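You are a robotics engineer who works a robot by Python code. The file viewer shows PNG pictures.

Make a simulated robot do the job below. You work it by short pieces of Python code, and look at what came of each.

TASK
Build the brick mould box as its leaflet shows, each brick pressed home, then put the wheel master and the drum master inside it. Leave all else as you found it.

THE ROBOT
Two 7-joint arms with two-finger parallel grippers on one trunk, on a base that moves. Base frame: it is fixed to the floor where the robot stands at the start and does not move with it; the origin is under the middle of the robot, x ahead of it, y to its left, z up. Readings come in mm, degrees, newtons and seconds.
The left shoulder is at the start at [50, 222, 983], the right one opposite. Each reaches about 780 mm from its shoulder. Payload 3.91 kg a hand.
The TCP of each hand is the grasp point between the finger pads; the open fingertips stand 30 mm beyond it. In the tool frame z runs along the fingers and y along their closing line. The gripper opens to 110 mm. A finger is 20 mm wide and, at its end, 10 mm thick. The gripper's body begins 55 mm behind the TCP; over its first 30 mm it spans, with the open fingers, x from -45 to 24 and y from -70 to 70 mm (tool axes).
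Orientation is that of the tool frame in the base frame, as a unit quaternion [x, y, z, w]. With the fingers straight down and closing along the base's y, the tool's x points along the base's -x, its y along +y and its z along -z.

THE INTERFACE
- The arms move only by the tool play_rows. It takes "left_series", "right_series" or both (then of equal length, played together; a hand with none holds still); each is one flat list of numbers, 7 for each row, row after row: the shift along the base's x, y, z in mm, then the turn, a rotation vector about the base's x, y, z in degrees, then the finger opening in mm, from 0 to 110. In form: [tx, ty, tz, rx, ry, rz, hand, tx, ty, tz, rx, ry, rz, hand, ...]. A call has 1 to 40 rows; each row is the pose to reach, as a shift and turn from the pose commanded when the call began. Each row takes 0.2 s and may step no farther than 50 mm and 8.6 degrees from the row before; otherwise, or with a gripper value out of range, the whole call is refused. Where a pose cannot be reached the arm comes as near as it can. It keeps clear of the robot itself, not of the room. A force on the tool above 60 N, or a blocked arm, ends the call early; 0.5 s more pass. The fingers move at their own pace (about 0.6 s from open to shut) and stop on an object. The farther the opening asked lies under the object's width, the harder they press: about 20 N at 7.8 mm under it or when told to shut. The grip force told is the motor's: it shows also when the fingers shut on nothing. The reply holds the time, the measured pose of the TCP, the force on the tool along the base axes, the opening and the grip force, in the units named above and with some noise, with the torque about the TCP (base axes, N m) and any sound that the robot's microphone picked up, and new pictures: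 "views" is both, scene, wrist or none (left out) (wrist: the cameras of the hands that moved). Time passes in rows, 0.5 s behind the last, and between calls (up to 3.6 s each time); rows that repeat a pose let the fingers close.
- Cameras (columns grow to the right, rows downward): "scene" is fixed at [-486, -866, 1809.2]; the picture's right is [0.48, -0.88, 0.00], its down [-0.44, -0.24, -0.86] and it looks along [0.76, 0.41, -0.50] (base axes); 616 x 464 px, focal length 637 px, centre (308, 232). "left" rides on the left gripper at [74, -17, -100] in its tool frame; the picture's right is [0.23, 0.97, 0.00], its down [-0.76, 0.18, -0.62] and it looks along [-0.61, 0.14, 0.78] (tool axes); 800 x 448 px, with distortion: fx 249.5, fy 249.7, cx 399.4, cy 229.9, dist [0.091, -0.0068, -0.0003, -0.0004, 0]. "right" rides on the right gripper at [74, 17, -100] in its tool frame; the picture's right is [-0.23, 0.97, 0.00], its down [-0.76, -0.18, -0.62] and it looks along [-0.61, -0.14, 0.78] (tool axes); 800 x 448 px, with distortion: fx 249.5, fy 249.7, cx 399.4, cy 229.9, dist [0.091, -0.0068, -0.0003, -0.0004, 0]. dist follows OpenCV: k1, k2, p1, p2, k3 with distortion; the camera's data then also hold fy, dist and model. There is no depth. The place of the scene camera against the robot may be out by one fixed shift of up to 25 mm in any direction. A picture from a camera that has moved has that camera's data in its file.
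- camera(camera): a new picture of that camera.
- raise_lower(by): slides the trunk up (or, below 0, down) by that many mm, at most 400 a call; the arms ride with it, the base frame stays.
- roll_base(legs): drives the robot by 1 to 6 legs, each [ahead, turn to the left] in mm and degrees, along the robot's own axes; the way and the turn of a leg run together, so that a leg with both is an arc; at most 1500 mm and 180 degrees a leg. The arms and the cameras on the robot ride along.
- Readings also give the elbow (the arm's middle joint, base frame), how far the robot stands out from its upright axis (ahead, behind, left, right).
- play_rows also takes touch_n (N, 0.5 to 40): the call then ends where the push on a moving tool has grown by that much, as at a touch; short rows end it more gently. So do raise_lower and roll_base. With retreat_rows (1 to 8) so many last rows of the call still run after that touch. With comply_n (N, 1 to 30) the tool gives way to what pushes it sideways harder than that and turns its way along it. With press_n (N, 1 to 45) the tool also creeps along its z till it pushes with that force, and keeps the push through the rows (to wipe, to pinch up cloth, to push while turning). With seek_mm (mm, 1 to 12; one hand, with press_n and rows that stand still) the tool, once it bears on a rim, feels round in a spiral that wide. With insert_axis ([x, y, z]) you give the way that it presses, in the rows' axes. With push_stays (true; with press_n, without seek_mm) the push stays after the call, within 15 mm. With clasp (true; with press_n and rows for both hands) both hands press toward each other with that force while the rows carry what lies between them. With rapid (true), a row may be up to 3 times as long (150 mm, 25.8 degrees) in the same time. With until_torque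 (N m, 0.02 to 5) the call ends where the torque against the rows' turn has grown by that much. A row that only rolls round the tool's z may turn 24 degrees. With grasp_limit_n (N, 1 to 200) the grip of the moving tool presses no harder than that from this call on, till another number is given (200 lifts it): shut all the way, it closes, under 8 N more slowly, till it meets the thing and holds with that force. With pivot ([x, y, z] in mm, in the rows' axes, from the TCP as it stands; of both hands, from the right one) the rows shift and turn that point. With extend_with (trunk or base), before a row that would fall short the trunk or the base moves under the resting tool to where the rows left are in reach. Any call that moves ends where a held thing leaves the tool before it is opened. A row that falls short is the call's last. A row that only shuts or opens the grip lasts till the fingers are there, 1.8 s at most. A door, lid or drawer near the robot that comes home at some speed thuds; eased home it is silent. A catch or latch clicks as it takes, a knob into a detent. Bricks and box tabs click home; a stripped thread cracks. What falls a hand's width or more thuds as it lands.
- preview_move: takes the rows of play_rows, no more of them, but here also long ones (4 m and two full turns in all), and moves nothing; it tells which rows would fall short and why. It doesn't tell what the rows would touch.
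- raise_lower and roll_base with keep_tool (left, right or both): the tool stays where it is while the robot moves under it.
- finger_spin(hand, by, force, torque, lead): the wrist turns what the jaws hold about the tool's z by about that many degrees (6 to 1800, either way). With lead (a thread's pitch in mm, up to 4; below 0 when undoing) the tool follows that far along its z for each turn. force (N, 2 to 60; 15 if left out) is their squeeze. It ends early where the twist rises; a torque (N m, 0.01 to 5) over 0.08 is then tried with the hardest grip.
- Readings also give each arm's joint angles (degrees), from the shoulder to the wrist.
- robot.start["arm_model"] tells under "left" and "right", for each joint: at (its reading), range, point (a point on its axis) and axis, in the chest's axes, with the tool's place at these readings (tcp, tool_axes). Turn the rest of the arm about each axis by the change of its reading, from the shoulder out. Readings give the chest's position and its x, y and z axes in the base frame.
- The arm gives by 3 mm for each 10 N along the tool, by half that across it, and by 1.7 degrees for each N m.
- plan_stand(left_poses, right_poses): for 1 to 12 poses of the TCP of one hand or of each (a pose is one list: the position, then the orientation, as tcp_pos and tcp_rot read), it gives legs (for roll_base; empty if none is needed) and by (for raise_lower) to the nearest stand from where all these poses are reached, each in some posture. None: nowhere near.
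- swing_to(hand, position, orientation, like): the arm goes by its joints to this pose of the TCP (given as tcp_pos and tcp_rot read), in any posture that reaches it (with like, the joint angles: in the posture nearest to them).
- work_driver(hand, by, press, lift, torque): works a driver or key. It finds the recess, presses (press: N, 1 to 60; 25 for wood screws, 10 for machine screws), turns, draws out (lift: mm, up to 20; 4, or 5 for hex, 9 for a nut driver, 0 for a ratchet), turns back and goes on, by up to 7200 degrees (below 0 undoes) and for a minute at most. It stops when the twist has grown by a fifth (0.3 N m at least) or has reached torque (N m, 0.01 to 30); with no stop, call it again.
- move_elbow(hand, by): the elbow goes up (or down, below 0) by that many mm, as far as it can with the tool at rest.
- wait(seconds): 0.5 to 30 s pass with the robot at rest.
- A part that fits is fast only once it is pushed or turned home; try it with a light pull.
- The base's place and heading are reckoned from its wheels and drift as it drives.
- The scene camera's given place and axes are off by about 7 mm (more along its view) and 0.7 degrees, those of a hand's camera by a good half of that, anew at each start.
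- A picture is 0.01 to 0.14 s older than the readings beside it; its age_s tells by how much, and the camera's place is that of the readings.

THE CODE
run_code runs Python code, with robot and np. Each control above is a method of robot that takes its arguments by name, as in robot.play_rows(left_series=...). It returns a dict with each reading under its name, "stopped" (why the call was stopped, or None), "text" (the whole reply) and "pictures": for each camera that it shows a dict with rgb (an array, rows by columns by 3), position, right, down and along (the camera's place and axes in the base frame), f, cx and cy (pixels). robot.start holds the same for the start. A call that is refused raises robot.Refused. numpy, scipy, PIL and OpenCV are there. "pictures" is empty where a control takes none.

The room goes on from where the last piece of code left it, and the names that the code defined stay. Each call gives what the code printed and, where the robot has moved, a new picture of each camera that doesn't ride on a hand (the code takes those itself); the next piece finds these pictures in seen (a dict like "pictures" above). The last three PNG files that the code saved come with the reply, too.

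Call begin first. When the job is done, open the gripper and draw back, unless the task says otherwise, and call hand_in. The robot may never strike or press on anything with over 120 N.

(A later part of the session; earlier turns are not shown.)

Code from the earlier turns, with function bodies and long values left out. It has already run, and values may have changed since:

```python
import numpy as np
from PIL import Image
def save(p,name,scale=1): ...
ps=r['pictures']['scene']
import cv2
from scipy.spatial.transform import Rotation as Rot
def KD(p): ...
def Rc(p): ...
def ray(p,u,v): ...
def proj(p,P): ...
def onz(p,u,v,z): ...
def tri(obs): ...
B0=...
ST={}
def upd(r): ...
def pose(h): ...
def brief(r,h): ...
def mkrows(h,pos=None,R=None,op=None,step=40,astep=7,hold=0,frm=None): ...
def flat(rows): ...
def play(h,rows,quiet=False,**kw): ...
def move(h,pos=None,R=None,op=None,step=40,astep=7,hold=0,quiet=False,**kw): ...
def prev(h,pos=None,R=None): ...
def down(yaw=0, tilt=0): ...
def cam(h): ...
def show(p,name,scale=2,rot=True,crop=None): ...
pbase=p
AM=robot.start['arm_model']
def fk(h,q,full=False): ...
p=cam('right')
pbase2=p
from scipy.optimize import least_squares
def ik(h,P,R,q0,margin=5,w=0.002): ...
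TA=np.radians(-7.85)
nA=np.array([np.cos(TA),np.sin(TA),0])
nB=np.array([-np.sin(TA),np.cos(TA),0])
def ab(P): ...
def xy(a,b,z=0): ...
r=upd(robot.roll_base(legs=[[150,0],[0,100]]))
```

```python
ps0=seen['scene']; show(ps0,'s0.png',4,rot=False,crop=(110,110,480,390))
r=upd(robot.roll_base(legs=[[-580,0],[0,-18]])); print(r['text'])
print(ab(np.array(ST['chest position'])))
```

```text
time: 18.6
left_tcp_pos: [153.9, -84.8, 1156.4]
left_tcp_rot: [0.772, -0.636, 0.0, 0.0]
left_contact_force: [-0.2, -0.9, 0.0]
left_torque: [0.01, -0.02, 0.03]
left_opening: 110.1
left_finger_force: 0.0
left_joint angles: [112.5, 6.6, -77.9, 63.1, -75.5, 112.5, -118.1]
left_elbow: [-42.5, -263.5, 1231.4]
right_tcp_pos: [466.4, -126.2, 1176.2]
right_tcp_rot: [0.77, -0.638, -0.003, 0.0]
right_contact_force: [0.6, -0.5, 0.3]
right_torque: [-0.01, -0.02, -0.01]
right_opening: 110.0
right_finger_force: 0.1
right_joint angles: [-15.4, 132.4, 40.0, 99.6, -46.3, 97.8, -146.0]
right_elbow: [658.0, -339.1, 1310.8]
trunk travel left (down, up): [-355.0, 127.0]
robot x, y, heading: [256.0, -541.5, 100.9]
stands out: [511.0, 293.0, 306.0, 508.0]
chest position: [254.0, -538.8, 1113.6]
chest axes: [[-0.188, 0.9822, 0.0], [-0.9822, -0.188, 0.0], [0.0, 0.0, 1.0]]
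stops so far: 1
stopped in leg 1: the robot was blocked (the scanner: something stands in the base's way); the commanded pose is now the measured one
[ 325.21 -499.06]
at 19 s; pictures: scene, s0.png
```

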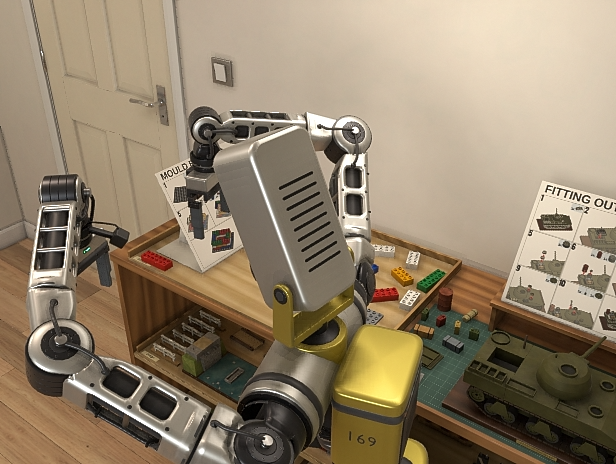

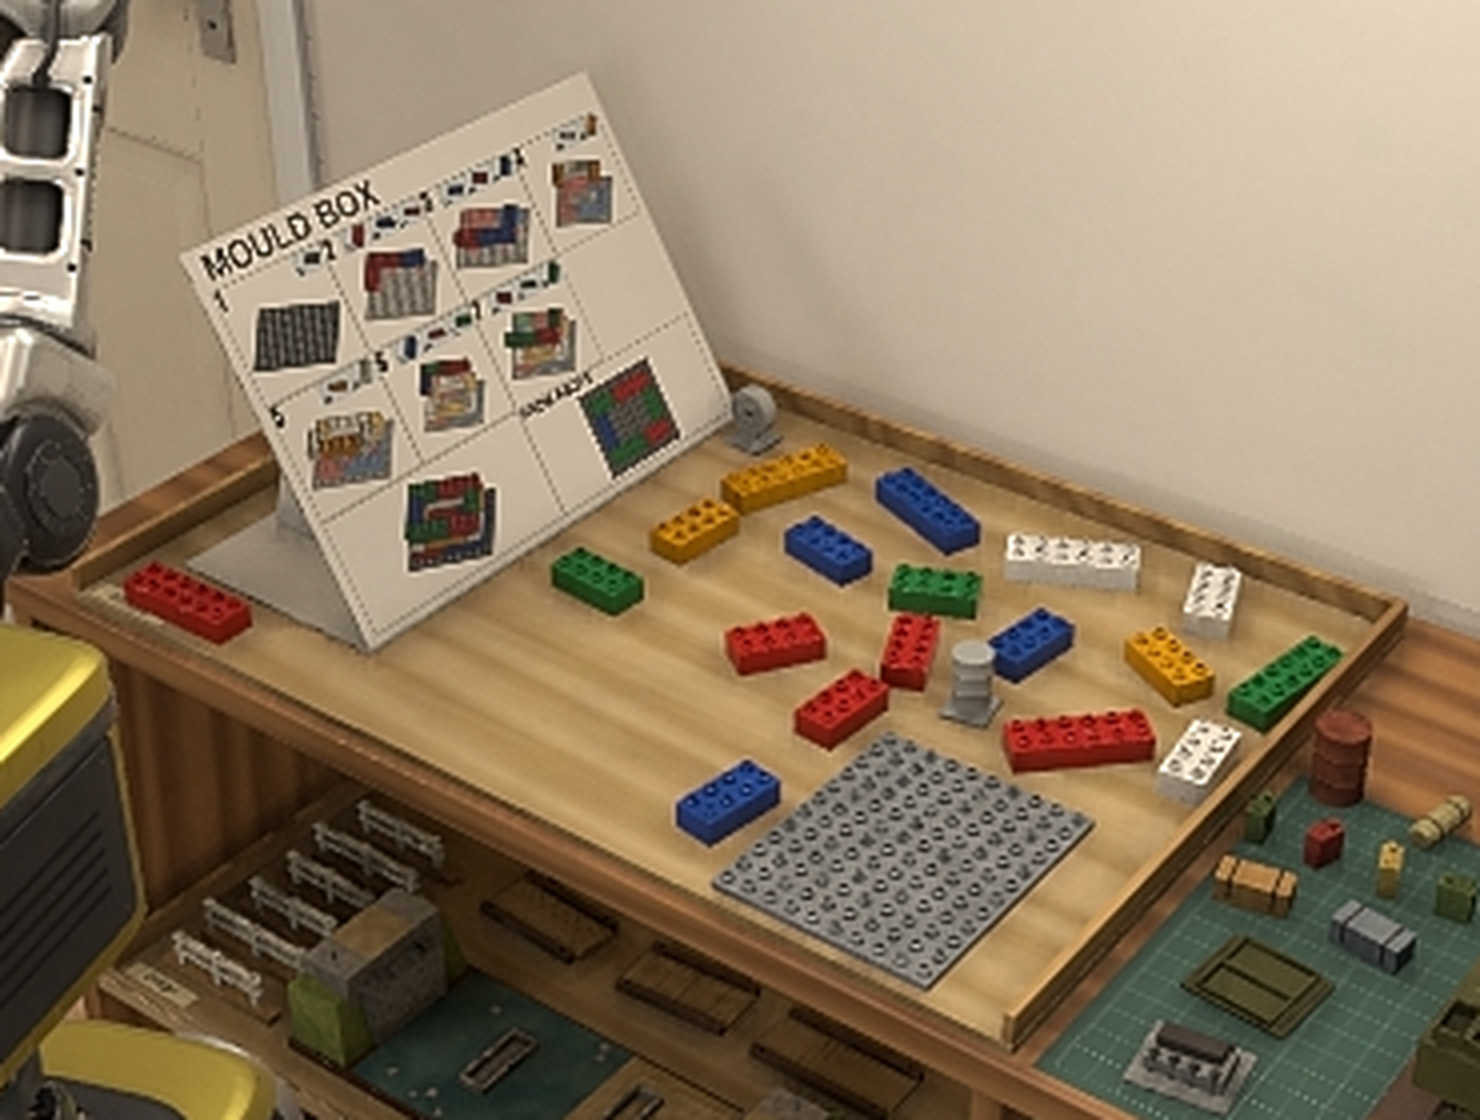

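```python
r=upd(robot.roll_base(legs=[[0,-18.7]])); print(r['text'])
print(ab(np.array(ST['chest position'])))
```

```text
time: 20.1
left_tcp_pos: [307.9, -76.5, 1156.4]
left_tcp_rot: [-0.654, 0.757, 0.0, -0.001]
left_contact_force: [-0.1, -0.5, 0.4]
left_torque: [-0.04, -0.01, 0.01]
left_opening: 110.1
left_finger_force: 0.0
left_joint angles: [112.5, 6.6, -77.9, 63.1, -75.5, 112.6, -118.1]
left_elbow: [67.2, -182.2, 1231.8]
right_tcp_pos: [589.8, -218.6, 1176.8]
right_tcp_rot: [-0.652, 0.758, 0.003, 0.001]
right_contact_force: [0.4, 1.0, 0.4]
right_torque: [-0.02, 0.01, 0.0]
right_opening: 110.0
right_finger_force: 0.1
right_joint angles: [-15.5, 132.4, 40.0, 99.6, -46.3, 97.7, -146.0]
right_elbow: [700.3, -482.3, 1313.5]
trunk travel left (down, up): [-355.0, 127.0]
robot x, y, heading: [254.8, -538.7, 81.6]
stands out: [512.0, 293.0, 306.0, 508.0]
chest position: [253.7, -538.6, 1113.6]
chest axes: [[0.1454, 0.9894, -0.0002], [-0.9894, 0.1454, -0.0004], [-0.0003, 0.0002, 1.0]]
stops so far: 1
[ 324.88 -498.9 ]
at 20 s; pictures: scene
```

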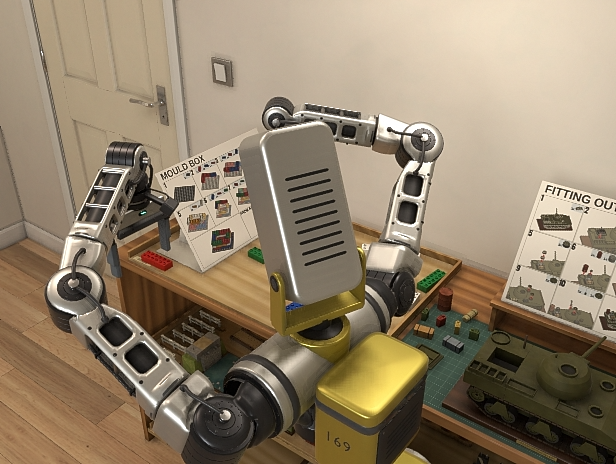

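```python
o,d=ray(ps0,110+583/4,110+71/4); t=(1090-o@nA)/(d@nA); P=o+t*d; print('top right',ab(P),P[2])
o,d=ray(ps0,110+180/4,110+254/4); t=(664-o@nA)/(d@nA); P=o+t*d; print('top left',ab(P),P[2])
YB=90-7.85
prev('right',xy(830,-120,1100),down(YB,15))
r=move('right',xy(830,-120,1100),down(YB,15)); print(r['text'])
p=cam('right'); show(p,'r.png'); V1=p
```

```text
top right [1090.    350.39] 1069.0930127138358
top left [664. 348.] 1069.6494177859863
every row is in reach
t=24.0 right pos [804.0, -231.7, 1101.2] F [-0.1, -0.5, -0.1] T [-0.01, -0.01, 0.01] open 110.0 ff 0.0 stop: None {}
time: 24.0
left_tcp_pos: [308.3, -77.2, 1157.0]
left_tcp_rot: [-0.654, 0.757, 0.0, -0.001]
left_contact_force: [0.2, -0.6, -0.3]
left_torque: [0.01, 0.03, 0.01]
left_opening: 110.1
left_finger_force: 0.1
left_joint angles: [113.1, 6.2, -77.9, 62.1, -75.2, 113.0, -118.6]
left_elbow: [65.1, -186.2, 1225.9]
right_tcp_pos: [804.0, -231.7, 1101.2]
right_tcp_rot: [-0.648, 0.751, 0.085, 0.097]
right_contact_force: [-0.1, -0.5, -0.1]
right_torque: [-0.01, -0.01, 0.01]
right_opening: 110.0
right_finger_force: 0.0
right_joint angles: [-56.3, 95.0, 87.8, 92.2, -87.6, 106.5, -172.5]
right_elbow: [778.2, -525.8, 1132.6]
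right joints allow a turn about the tool's z of: [340.0, 0.0]
trunk travel left (down, up): [-355.0, 127.0]
robot x, y, heading: [254.8, -538.7, 81.6]
stands out: [512.0, 293.0, 304.0, 571.0]
chest position: [254.0, -539.2, 1108.0]
chest axes: [[0.1458, 0.9893, 0.0001], [-0.9893, 0.1458, 0.0], [0.0, -0.0001, 1.0]]
stops so far: 1
at 24 s; pictures: scene, r.png
```

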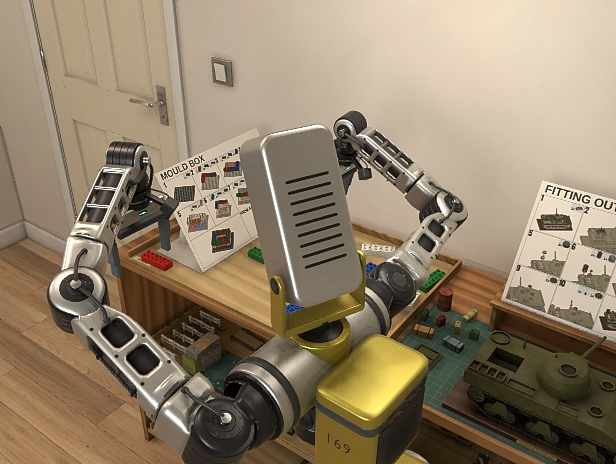

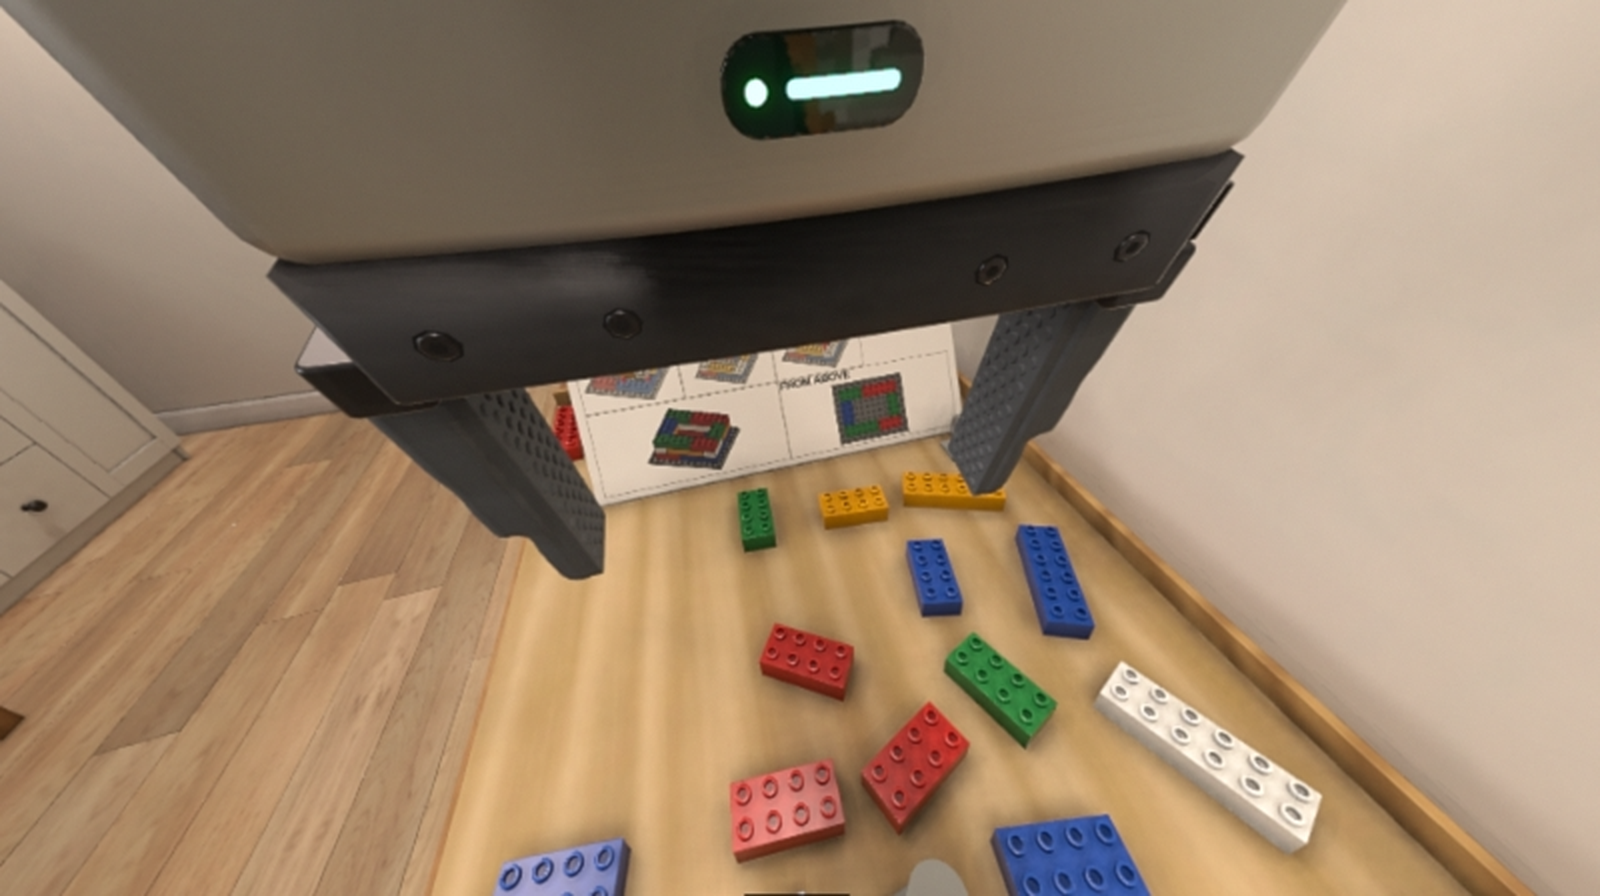

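```python
r=upd(robot.roll_base(legs=[[200,0]])); brief(r,'right'); print(ST['robot x, y, heading'],ab(np.array(ST['chest position'])))
CAMT=np.array([74,17,-100.])
LN=-0.875*nB+np.array([0,0,0.483]); LU=0.483*nB+np.array([0,0,0.875]); L0=xy(664,203,803)
def leafview(s,t,dist=210,yaw=YB-10,tilt=45):
    R=down(yaw,tilt); C=L0+s*nA+t*LU+dist*LN
    P=C-R.apply(CAMT)
    tips=[P+R.apply([x,y,30]) for x in(-10,10) for y in(-65,65)]
    print('clear',min((q-L0)@LN for q in tips),'z',min(q[2] for q in tips))
    return P,R
P,R=leafview(130,200); print(ab(P),P[2]); prev('right',P,R)
```

```text
t=28.4 right pos [812.5, -173.6, 1100.1] F [0.4, -0.2, 0.0] T [0.02, -0.01, -0.01] open 110.0 ff 0.1 stop: stopped in leg 1: the robot was blocked (the scanner: something stands in the base's way); the commanded pose is now the measured one {}
[259.6, -475.8, 81.6] [ 324.64 -439.28]
clear 56.374014073662764 z 1032.760952441688
[832.11 234.07] 1061.04522368915
right hand would fall short: row 8 (row 8: joint 1, 7 at its end (1 is at the shoulder); short by 36.0 mm and 3.0 degrees; another posture of the arm reaches the last pose; with extend_with the robot looks for a place from which the rows are in reach)
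at 28 s; pictures: scene
```

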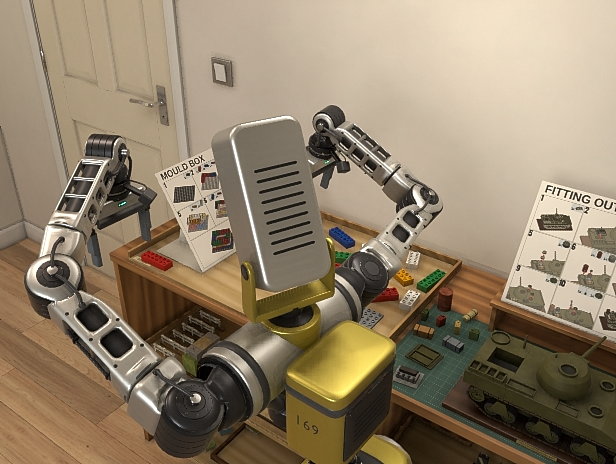

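```python
prev('right',xy(700,-100,1150),down(YB-90,0))
r=move('right',xy(700,-100,1150),down(YB-90,0))
prev('right',xy(580,-50,1150),down(YB-180,0))
r=move('right',xy(580,-50,1150),down(YB-180,0)); print(r['text'])
p=cam('right'); show(p,'r.png'); pb3=p
```

```text
every row is in reach
t=31.5 right pos [678.6, -194.2, 1148.6] F [0.5, 0.8, -0.4] T [-0.01, 0.02, -0.01] open 110.0 ff 0.2 stop: None {}
every row is in reach
t=34.5 right pos [568.9, -128.6, 1150.7] F [-0.5, -0.1, -0.1] T [0.02, 0.0, 0.01] open 110.0 ff 0.1 stop: None {}
time: 34.5
left_tcp_pos: [316.5, -15.4, 1157.0]
left_tcp_rot: [-0.654, 0.757, 0.0, -0.001]
left_contact_force: [-1.2, 0.4, 0.1]
left_torque: [-0.04, -0.02, -0.04]
left_opening: 110.1
left_finger_force: 0.1
left_joint angles: [113.2, 6.2, -77.8, 62.0, -75.2, 113.0, -118.6]
left_elbow: [79.8, -124.9, 1229.1]
right_tcp_pos: [568.9, -128.6, 1150.7]
right_tcp_rot: [0.755, 0.656, 0.001, 0.001]
right_contact_force: [-0.5, -0.1, -0.1]
right_torque: [0.02, 0.0, 0.01]
right_opening: 110.0
right_finger_force: 0.1
right_joint angles: [-22.1, 138.4, 42.0, 97.9, -45.2, 92.2, 35.6]
right_elbow: [689.8, -388.6, 1317.2]
right joints allow a turn about the tool's z of: [140.0, -220.0]
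trunk travel left (down, up): [-350.0, 132.0]
robot x, y, heading: [259.6, -475.8, 81.6]
stands out: [512.0, 293.0, 304.0, 485.0]
chest position: [261.9, -479.6, 1108.1]
chest axes: [[0.1456, 0.9893, 0.0001], [-0.9893, 0.1456, -0.0002], [-0.0002, 0.0, 1.0]]
stops so far: 2
at 34 s; pictures: scene, r.png
```

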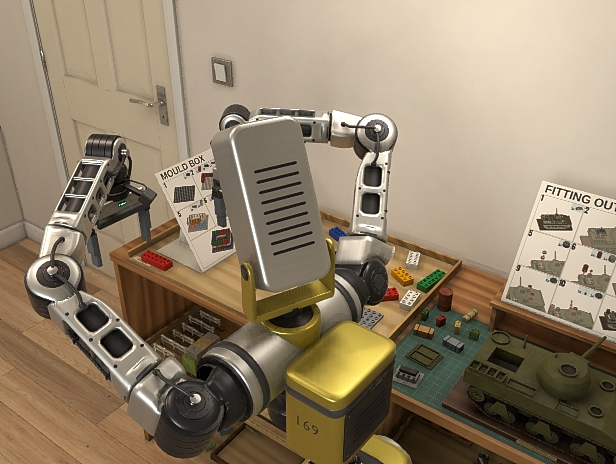

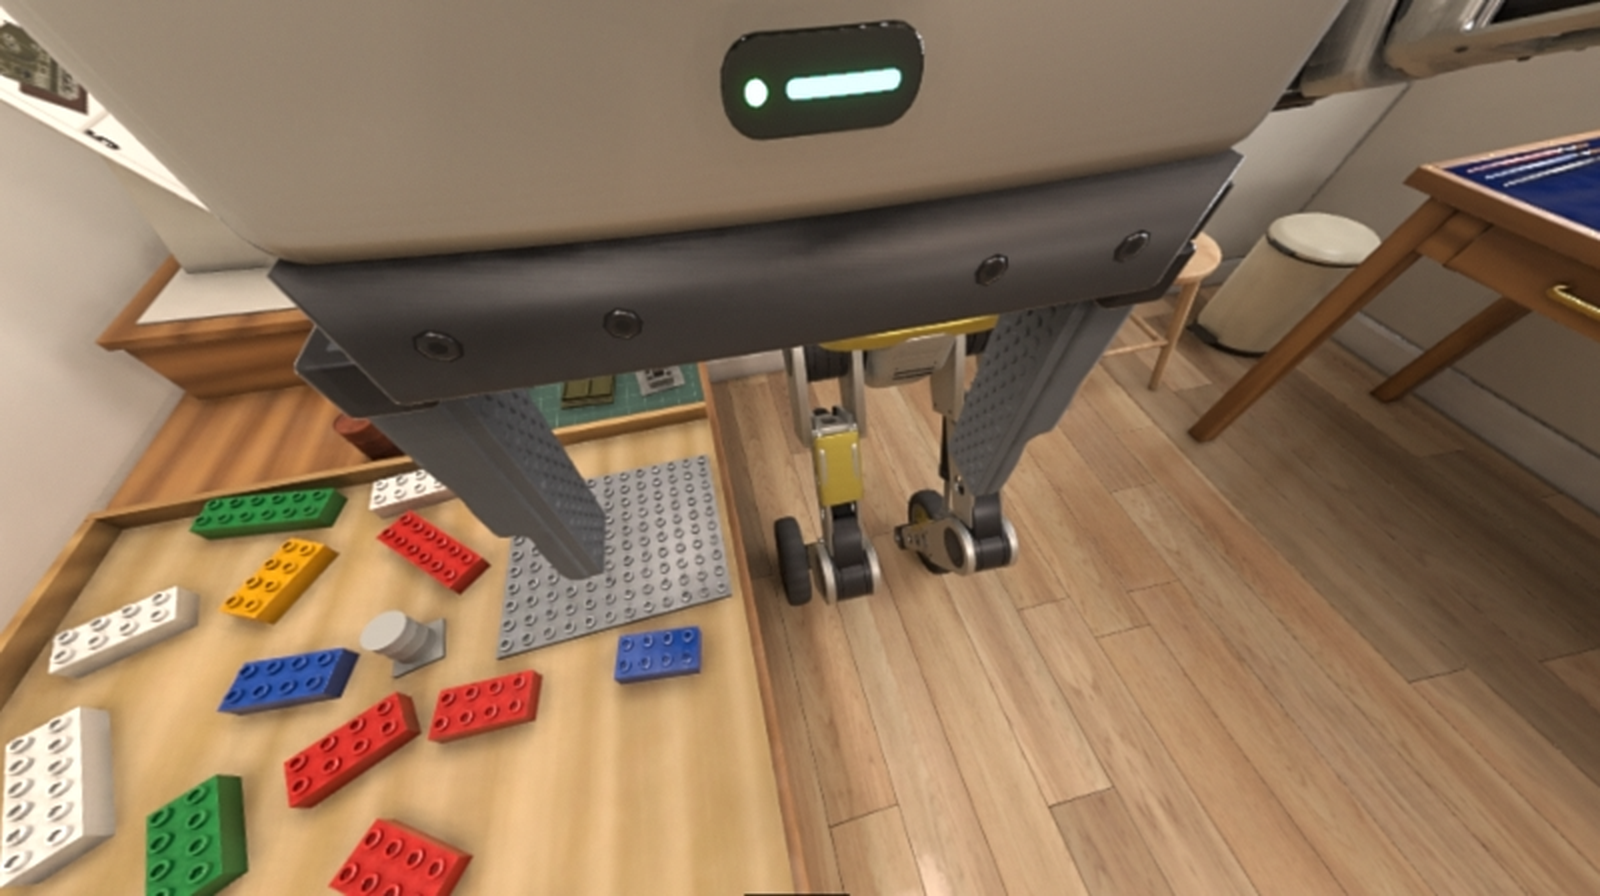

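```python
r=move('right',xy(700,-100,1150),down(YB-90,0))
r=upd(robot.roll_base(legs=[[0,3.5],[250,0]])); brief(r,'right'); print(ST['robot x, y, heading'],ab(np.array(ST['chest position'])))
```

```text
t=37.4 right pos [682.0, -196.2, 1150.4] F [-0.4, 0.3, -0.2] T [0.03, 0.01, -0.02] open 110.0 ff 0.1 stop: None {}
t=39.9 right pos [680.6, 79.3, 1151.8] F [-0.4, -0.3, 0.0] T [-0.04, -0.04, -0.05] open 110.0 ff 0.0 stop: None {}
[281.1, -230.3, 85.5] [ 312.71 -193.91]
at 40 s; pictures: scene
```

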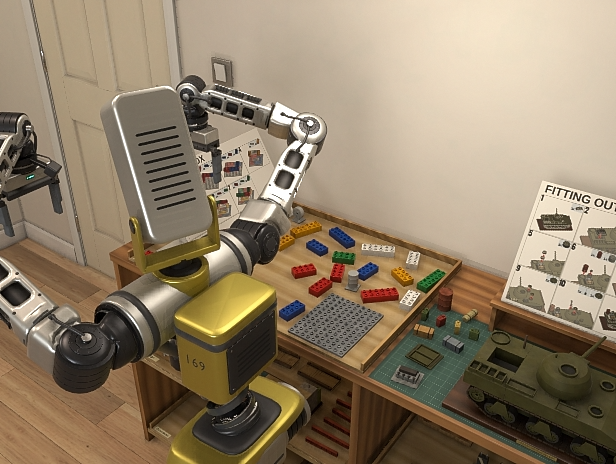

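```python
r=upd(robot.roll_base(legs=[[0,-3.3]])); brief(r,'right'); print(ST['robot x, y, heading'],ab(np.array(ST['chest position'])),ST['right_joint angles'])
def tochest(P,R):
    C=np.array(ST['chest axes']).T; c=np.array(ST['chest position'])
    return C.T@(np.array(P)-c), C.T@R.as_matrix()
def ikb(h,P,R,q0=None,**k):
    p,r=tochest(P,R); return ik(h,p,r,np.array(ST[h+'_joint angles'] if q0 is None else q0),**k)
for s,t in [(110,210),(310,210),(110,100),(310,100)]:
    P,R=leafview(s,t,dist=195,yaw=YB-15,tilt=40); print(ab(P),P[2],ikb('right',P,R)); prev('right',P,R)
```

```text
t=40.8 right pos [696.4, 54.8, 1152.1] F [0.0, 0.1, -0.4] T [0.0, 0.0, 0.05] open 110.0 ff 0.1 stop: None {}
[281.9, -235.7, 82.1] [ 312.32 -193.96] [-9.4, 117.6, 35.0, 101.3, -57.2, 105.8, -63.8]
clear 36.88564705751923 z 1022.4876294144714
[821.73 246.25] 1051.896838804906 (array([  -2.85,   81.05,   27.58,  106.19, -110.15,   80.11, -154.43]), np.float64(0.004516925640661517))
every row is in reach
clear 36.88564705751923 z 1022.4876294144714
[1021.73  246.25] 1051.896838804906 (array([  11.23,  102.9 ,  -14.05,   75.3 ,  -90.  ,   47.75, -167.  ]), np.float64(51.830822263835614))
right hand would fall short: row 11, 12 (row 11: joint 7 at its end (1 is at the shoulder); short by 21.0 mm and 5.0 degrees; another posture of the arm reaches the last pose; with extend_with the robot looks for a place from which the rows are in reach)
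clear 36.88564705751918 z 926.2376294144713
[821.73 193.12] 955.646838804906 (array([ -38.  ,   65.98,   51.2 ,  117.8 , -118.13,   70.9 , -156.04]), np.float64(0.0004013716446471234))
every row is in reach
clear 36.885647057519186 z 926.2376294144713
[1021.73  193.12] 955.646838804906 (array([ -61.  ,   77.66,   64.69,   83.87, -108.8 ,   50.93, -167.  ]), np.float64(51.23943308904197))
right hand would fall short: row 11, 12 (row 11: joint 7 at its end (1 is at the shoulder); short by 28.0 mm and 6.0 degrees; another posture of the arm reaches the last pose; with extend_with the robot looks for a place from which the rows are in reach)
at 41 s; pictures: scene
```

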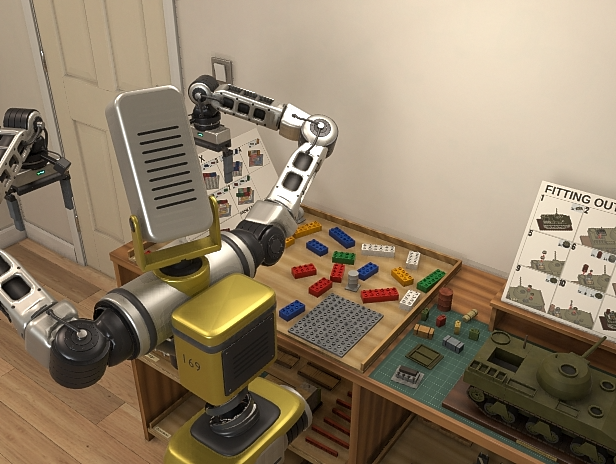

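```python
def ortho(p,O,U,V,w,h,ppm=3,interp=cv2.INTER_CUBIC):
    # O top-left 3D corner, U to the right, V downward
    xs=(np.arange(int(w*ppm))+.5)/ppm; ys=(np.arange(int(h*ppm))+.5)/ppm
    X,Y=np.meshgrid(xs,ys); P=O+X.reshape(-1,1)*U+Y.reshape(-1,1)*V
    uv=proj(p,P).astype(np.float32).reshape(X.shape+(2,))
    return cv2.remap(p['rgb'],uv[...,0],uv[...,1],interp)
P,R=leafview(110,210,dist=215,yaw=YB-15,tilt=45)
move('right',P+[0,0,90]-40*nB,R)
r=move('right',P,R,step=25); print(ST['right_joint angles'],ST['right_elbow'])
p=cam('right'); show(p,'r.png'); LV=[p]
Image.fromarray(ortho(p,L0+310*LU-20*nA,nA,-LU,460,320,3.5)).save('o.png')
```

```text
clear 60.29148321197344 z 1043.925952441688
t=43.9 right pos [842.4, 77.0, 1161.2] F [0.2, 0.0, 0.4] T [0.02, 0.01, -0.02] open 110.0 ff 0.1 stop: None {}
t=45.1 right pos [846.8, 114.8, 1072.0] F [0.2, 0.5, 0.0] T [0.0, 0.04, -0.07] open 110.0 ff 0.0 stop: None {}
[5.6, 70.8, 31.5, 110.6, -117.3, 89.5, -159.1] [794.5, -225.8, 1019.3]
at 45 s; pictures: scene, r.png, o.png
```

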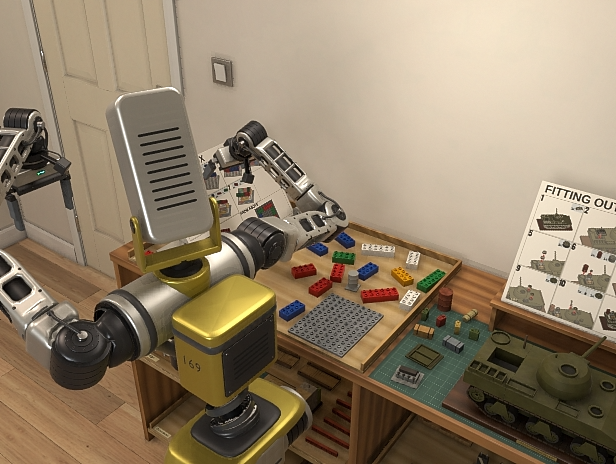

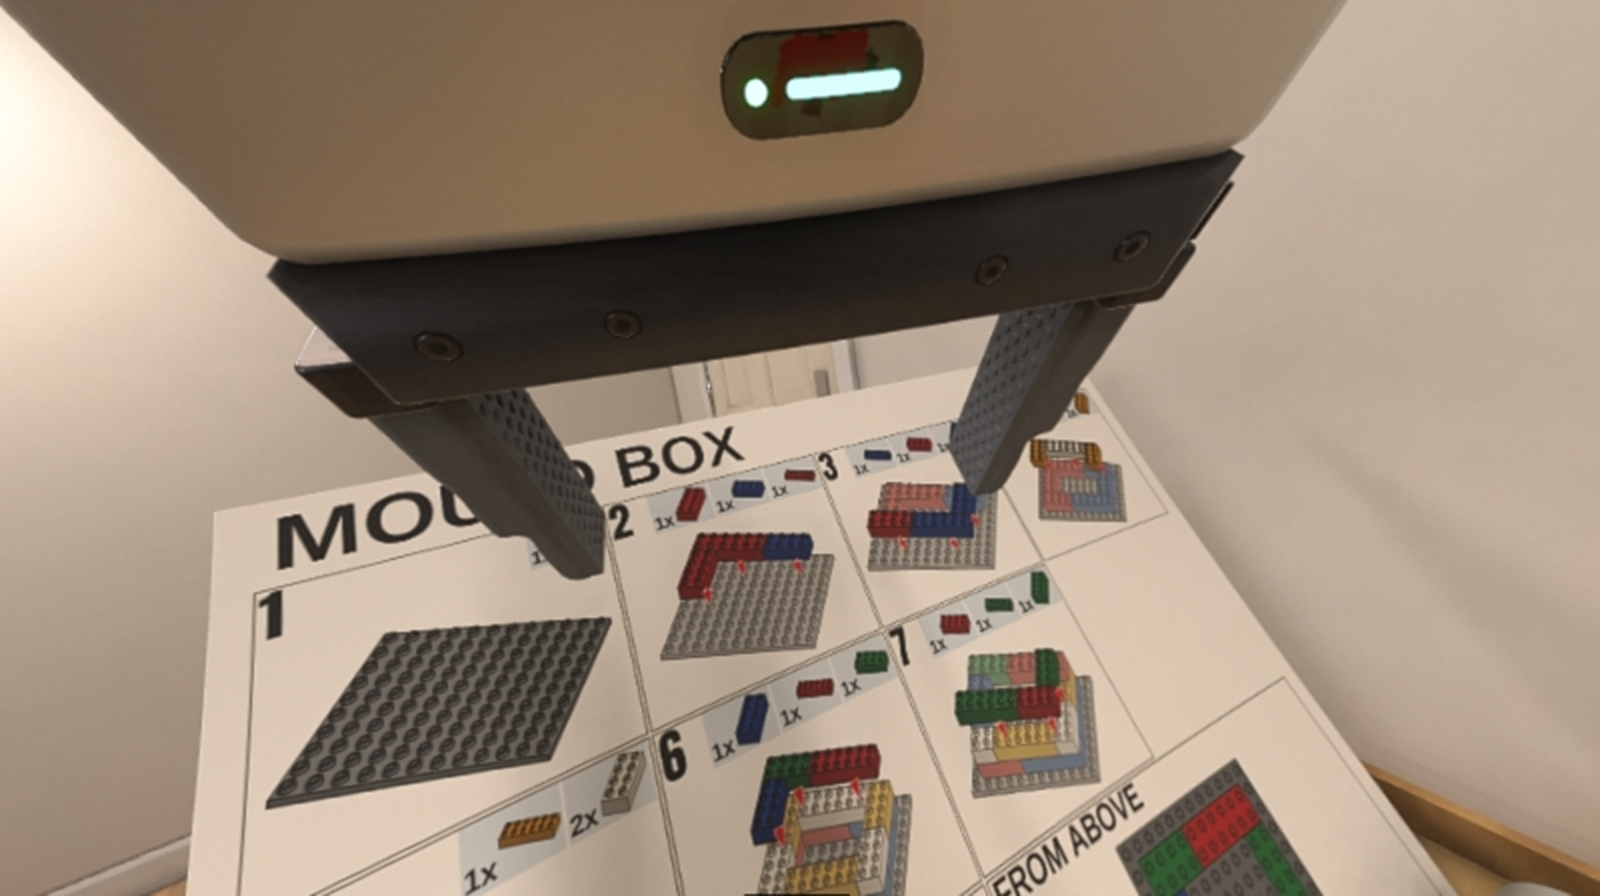

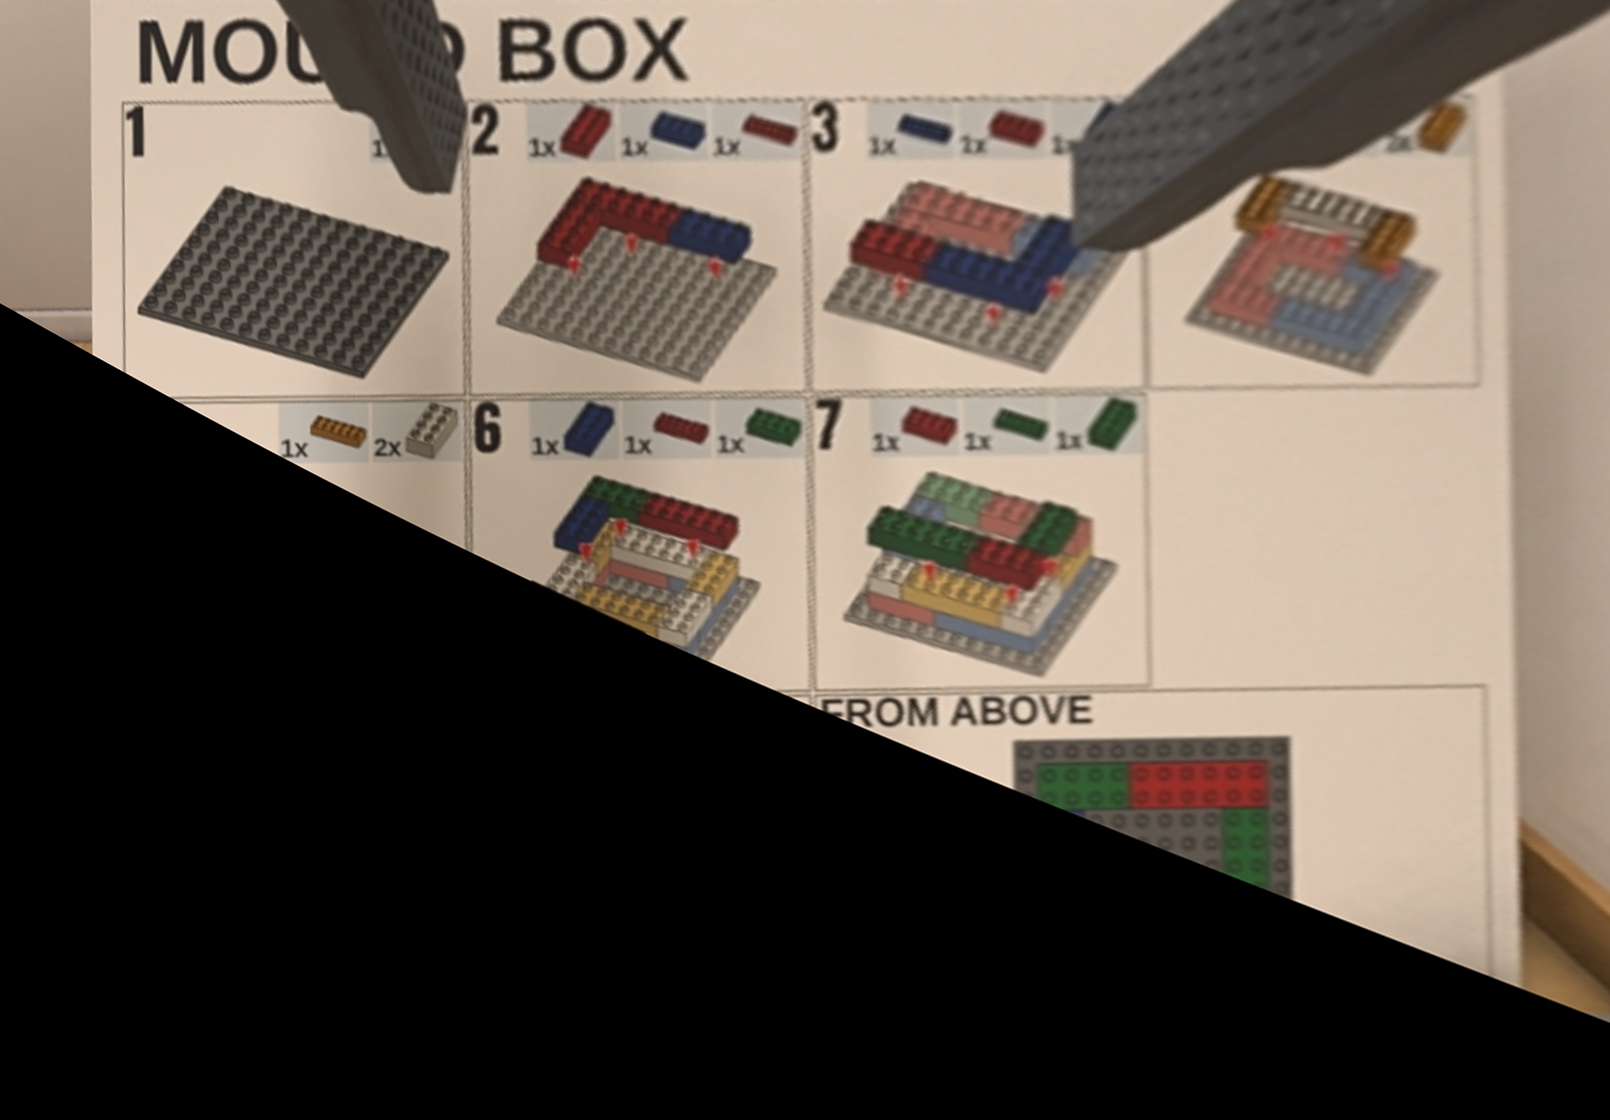

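```python
P,R=leafview(230,200,dist=205,yaw=YB-22,tilt=42); prev('right',P,R)
r=move('right',P,R,step=25); print(ST['right_joint angles'],ST['right_elbow'])
p=cam('right'); LV.append(p)
Image.fromarray(ortho(p,L0+290*LU+190*nA,nA,-LU,230,200,6)).save('o1.png')
P,R=leafview(220,120,dist=205,yaw=YB-22,tilt=35); prev('right',P,R)
r=move('right',P,R,step=25); print(ST['right_joint angles'],ST['right_elbow'])
p=cam('right'); LV.append(p)
Image.fromarray(ortho(p,L0+200*LU+190*nA,nA,-LU,230,200,6)).save('o2.png')
P,R=leafview(70,125,dist=205,yaw=YB-12,tilt=35); prev('right',P,R)
r=move('right',P,R,step=25); print(ST['right_joint angles'],ST['right_elbow'])
p=cam('right'); LV.append(p)
Image.fromarray(ortho(p,L0+200*LU+0*nA,nA,-LU,230,200,6)).save('o3.png')
```

```text
clear 48.31464595270438 z 1023.2305314949058
every row is in reach
t=46.7 right pos [975.5, 96.1, 1052.6] F [-0.1, -0.4, -0.4] T [-0.01, 0.01, -0.04] open 110.0 ff 0.0 stop: None {}
[-2.9, 77.4, 35.7, 85.1, -112.7, 78.4, -172.9] [799.4, -240.1, 1053.5]
clear 44.56341520589753 z 937.234126168898
every row is in reach
t=47.9 right pos [960.7, 51.3, 967.3] F [-0.4, 0.3, -0.7] T [-0.01, 0.03, 0.03] open 110.0 ff 0.1 stop: None {}
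[-30.4, 70.0, 52.9, 92.5, -111.9, 76.0, -172.6] [785.7, -291.5, 1024.0]
clear 45.17109749129117 z 941.609126168898
every row is in reach
t=49.8 right pos [794.6, 87.2, 971.1] F [0.2, 0.2, 0.6] T [-0.01, 0.02, 0.01] open 110.0 ff 0.1 stop: None {}
[-30.7, 70.9, 46.2, 122.3, -114.7, 80.1, -150.7] [788.8, -282.9, 1028.9]
at 50 s; pictures: scene, o1.png, o2.png, o3.png
```

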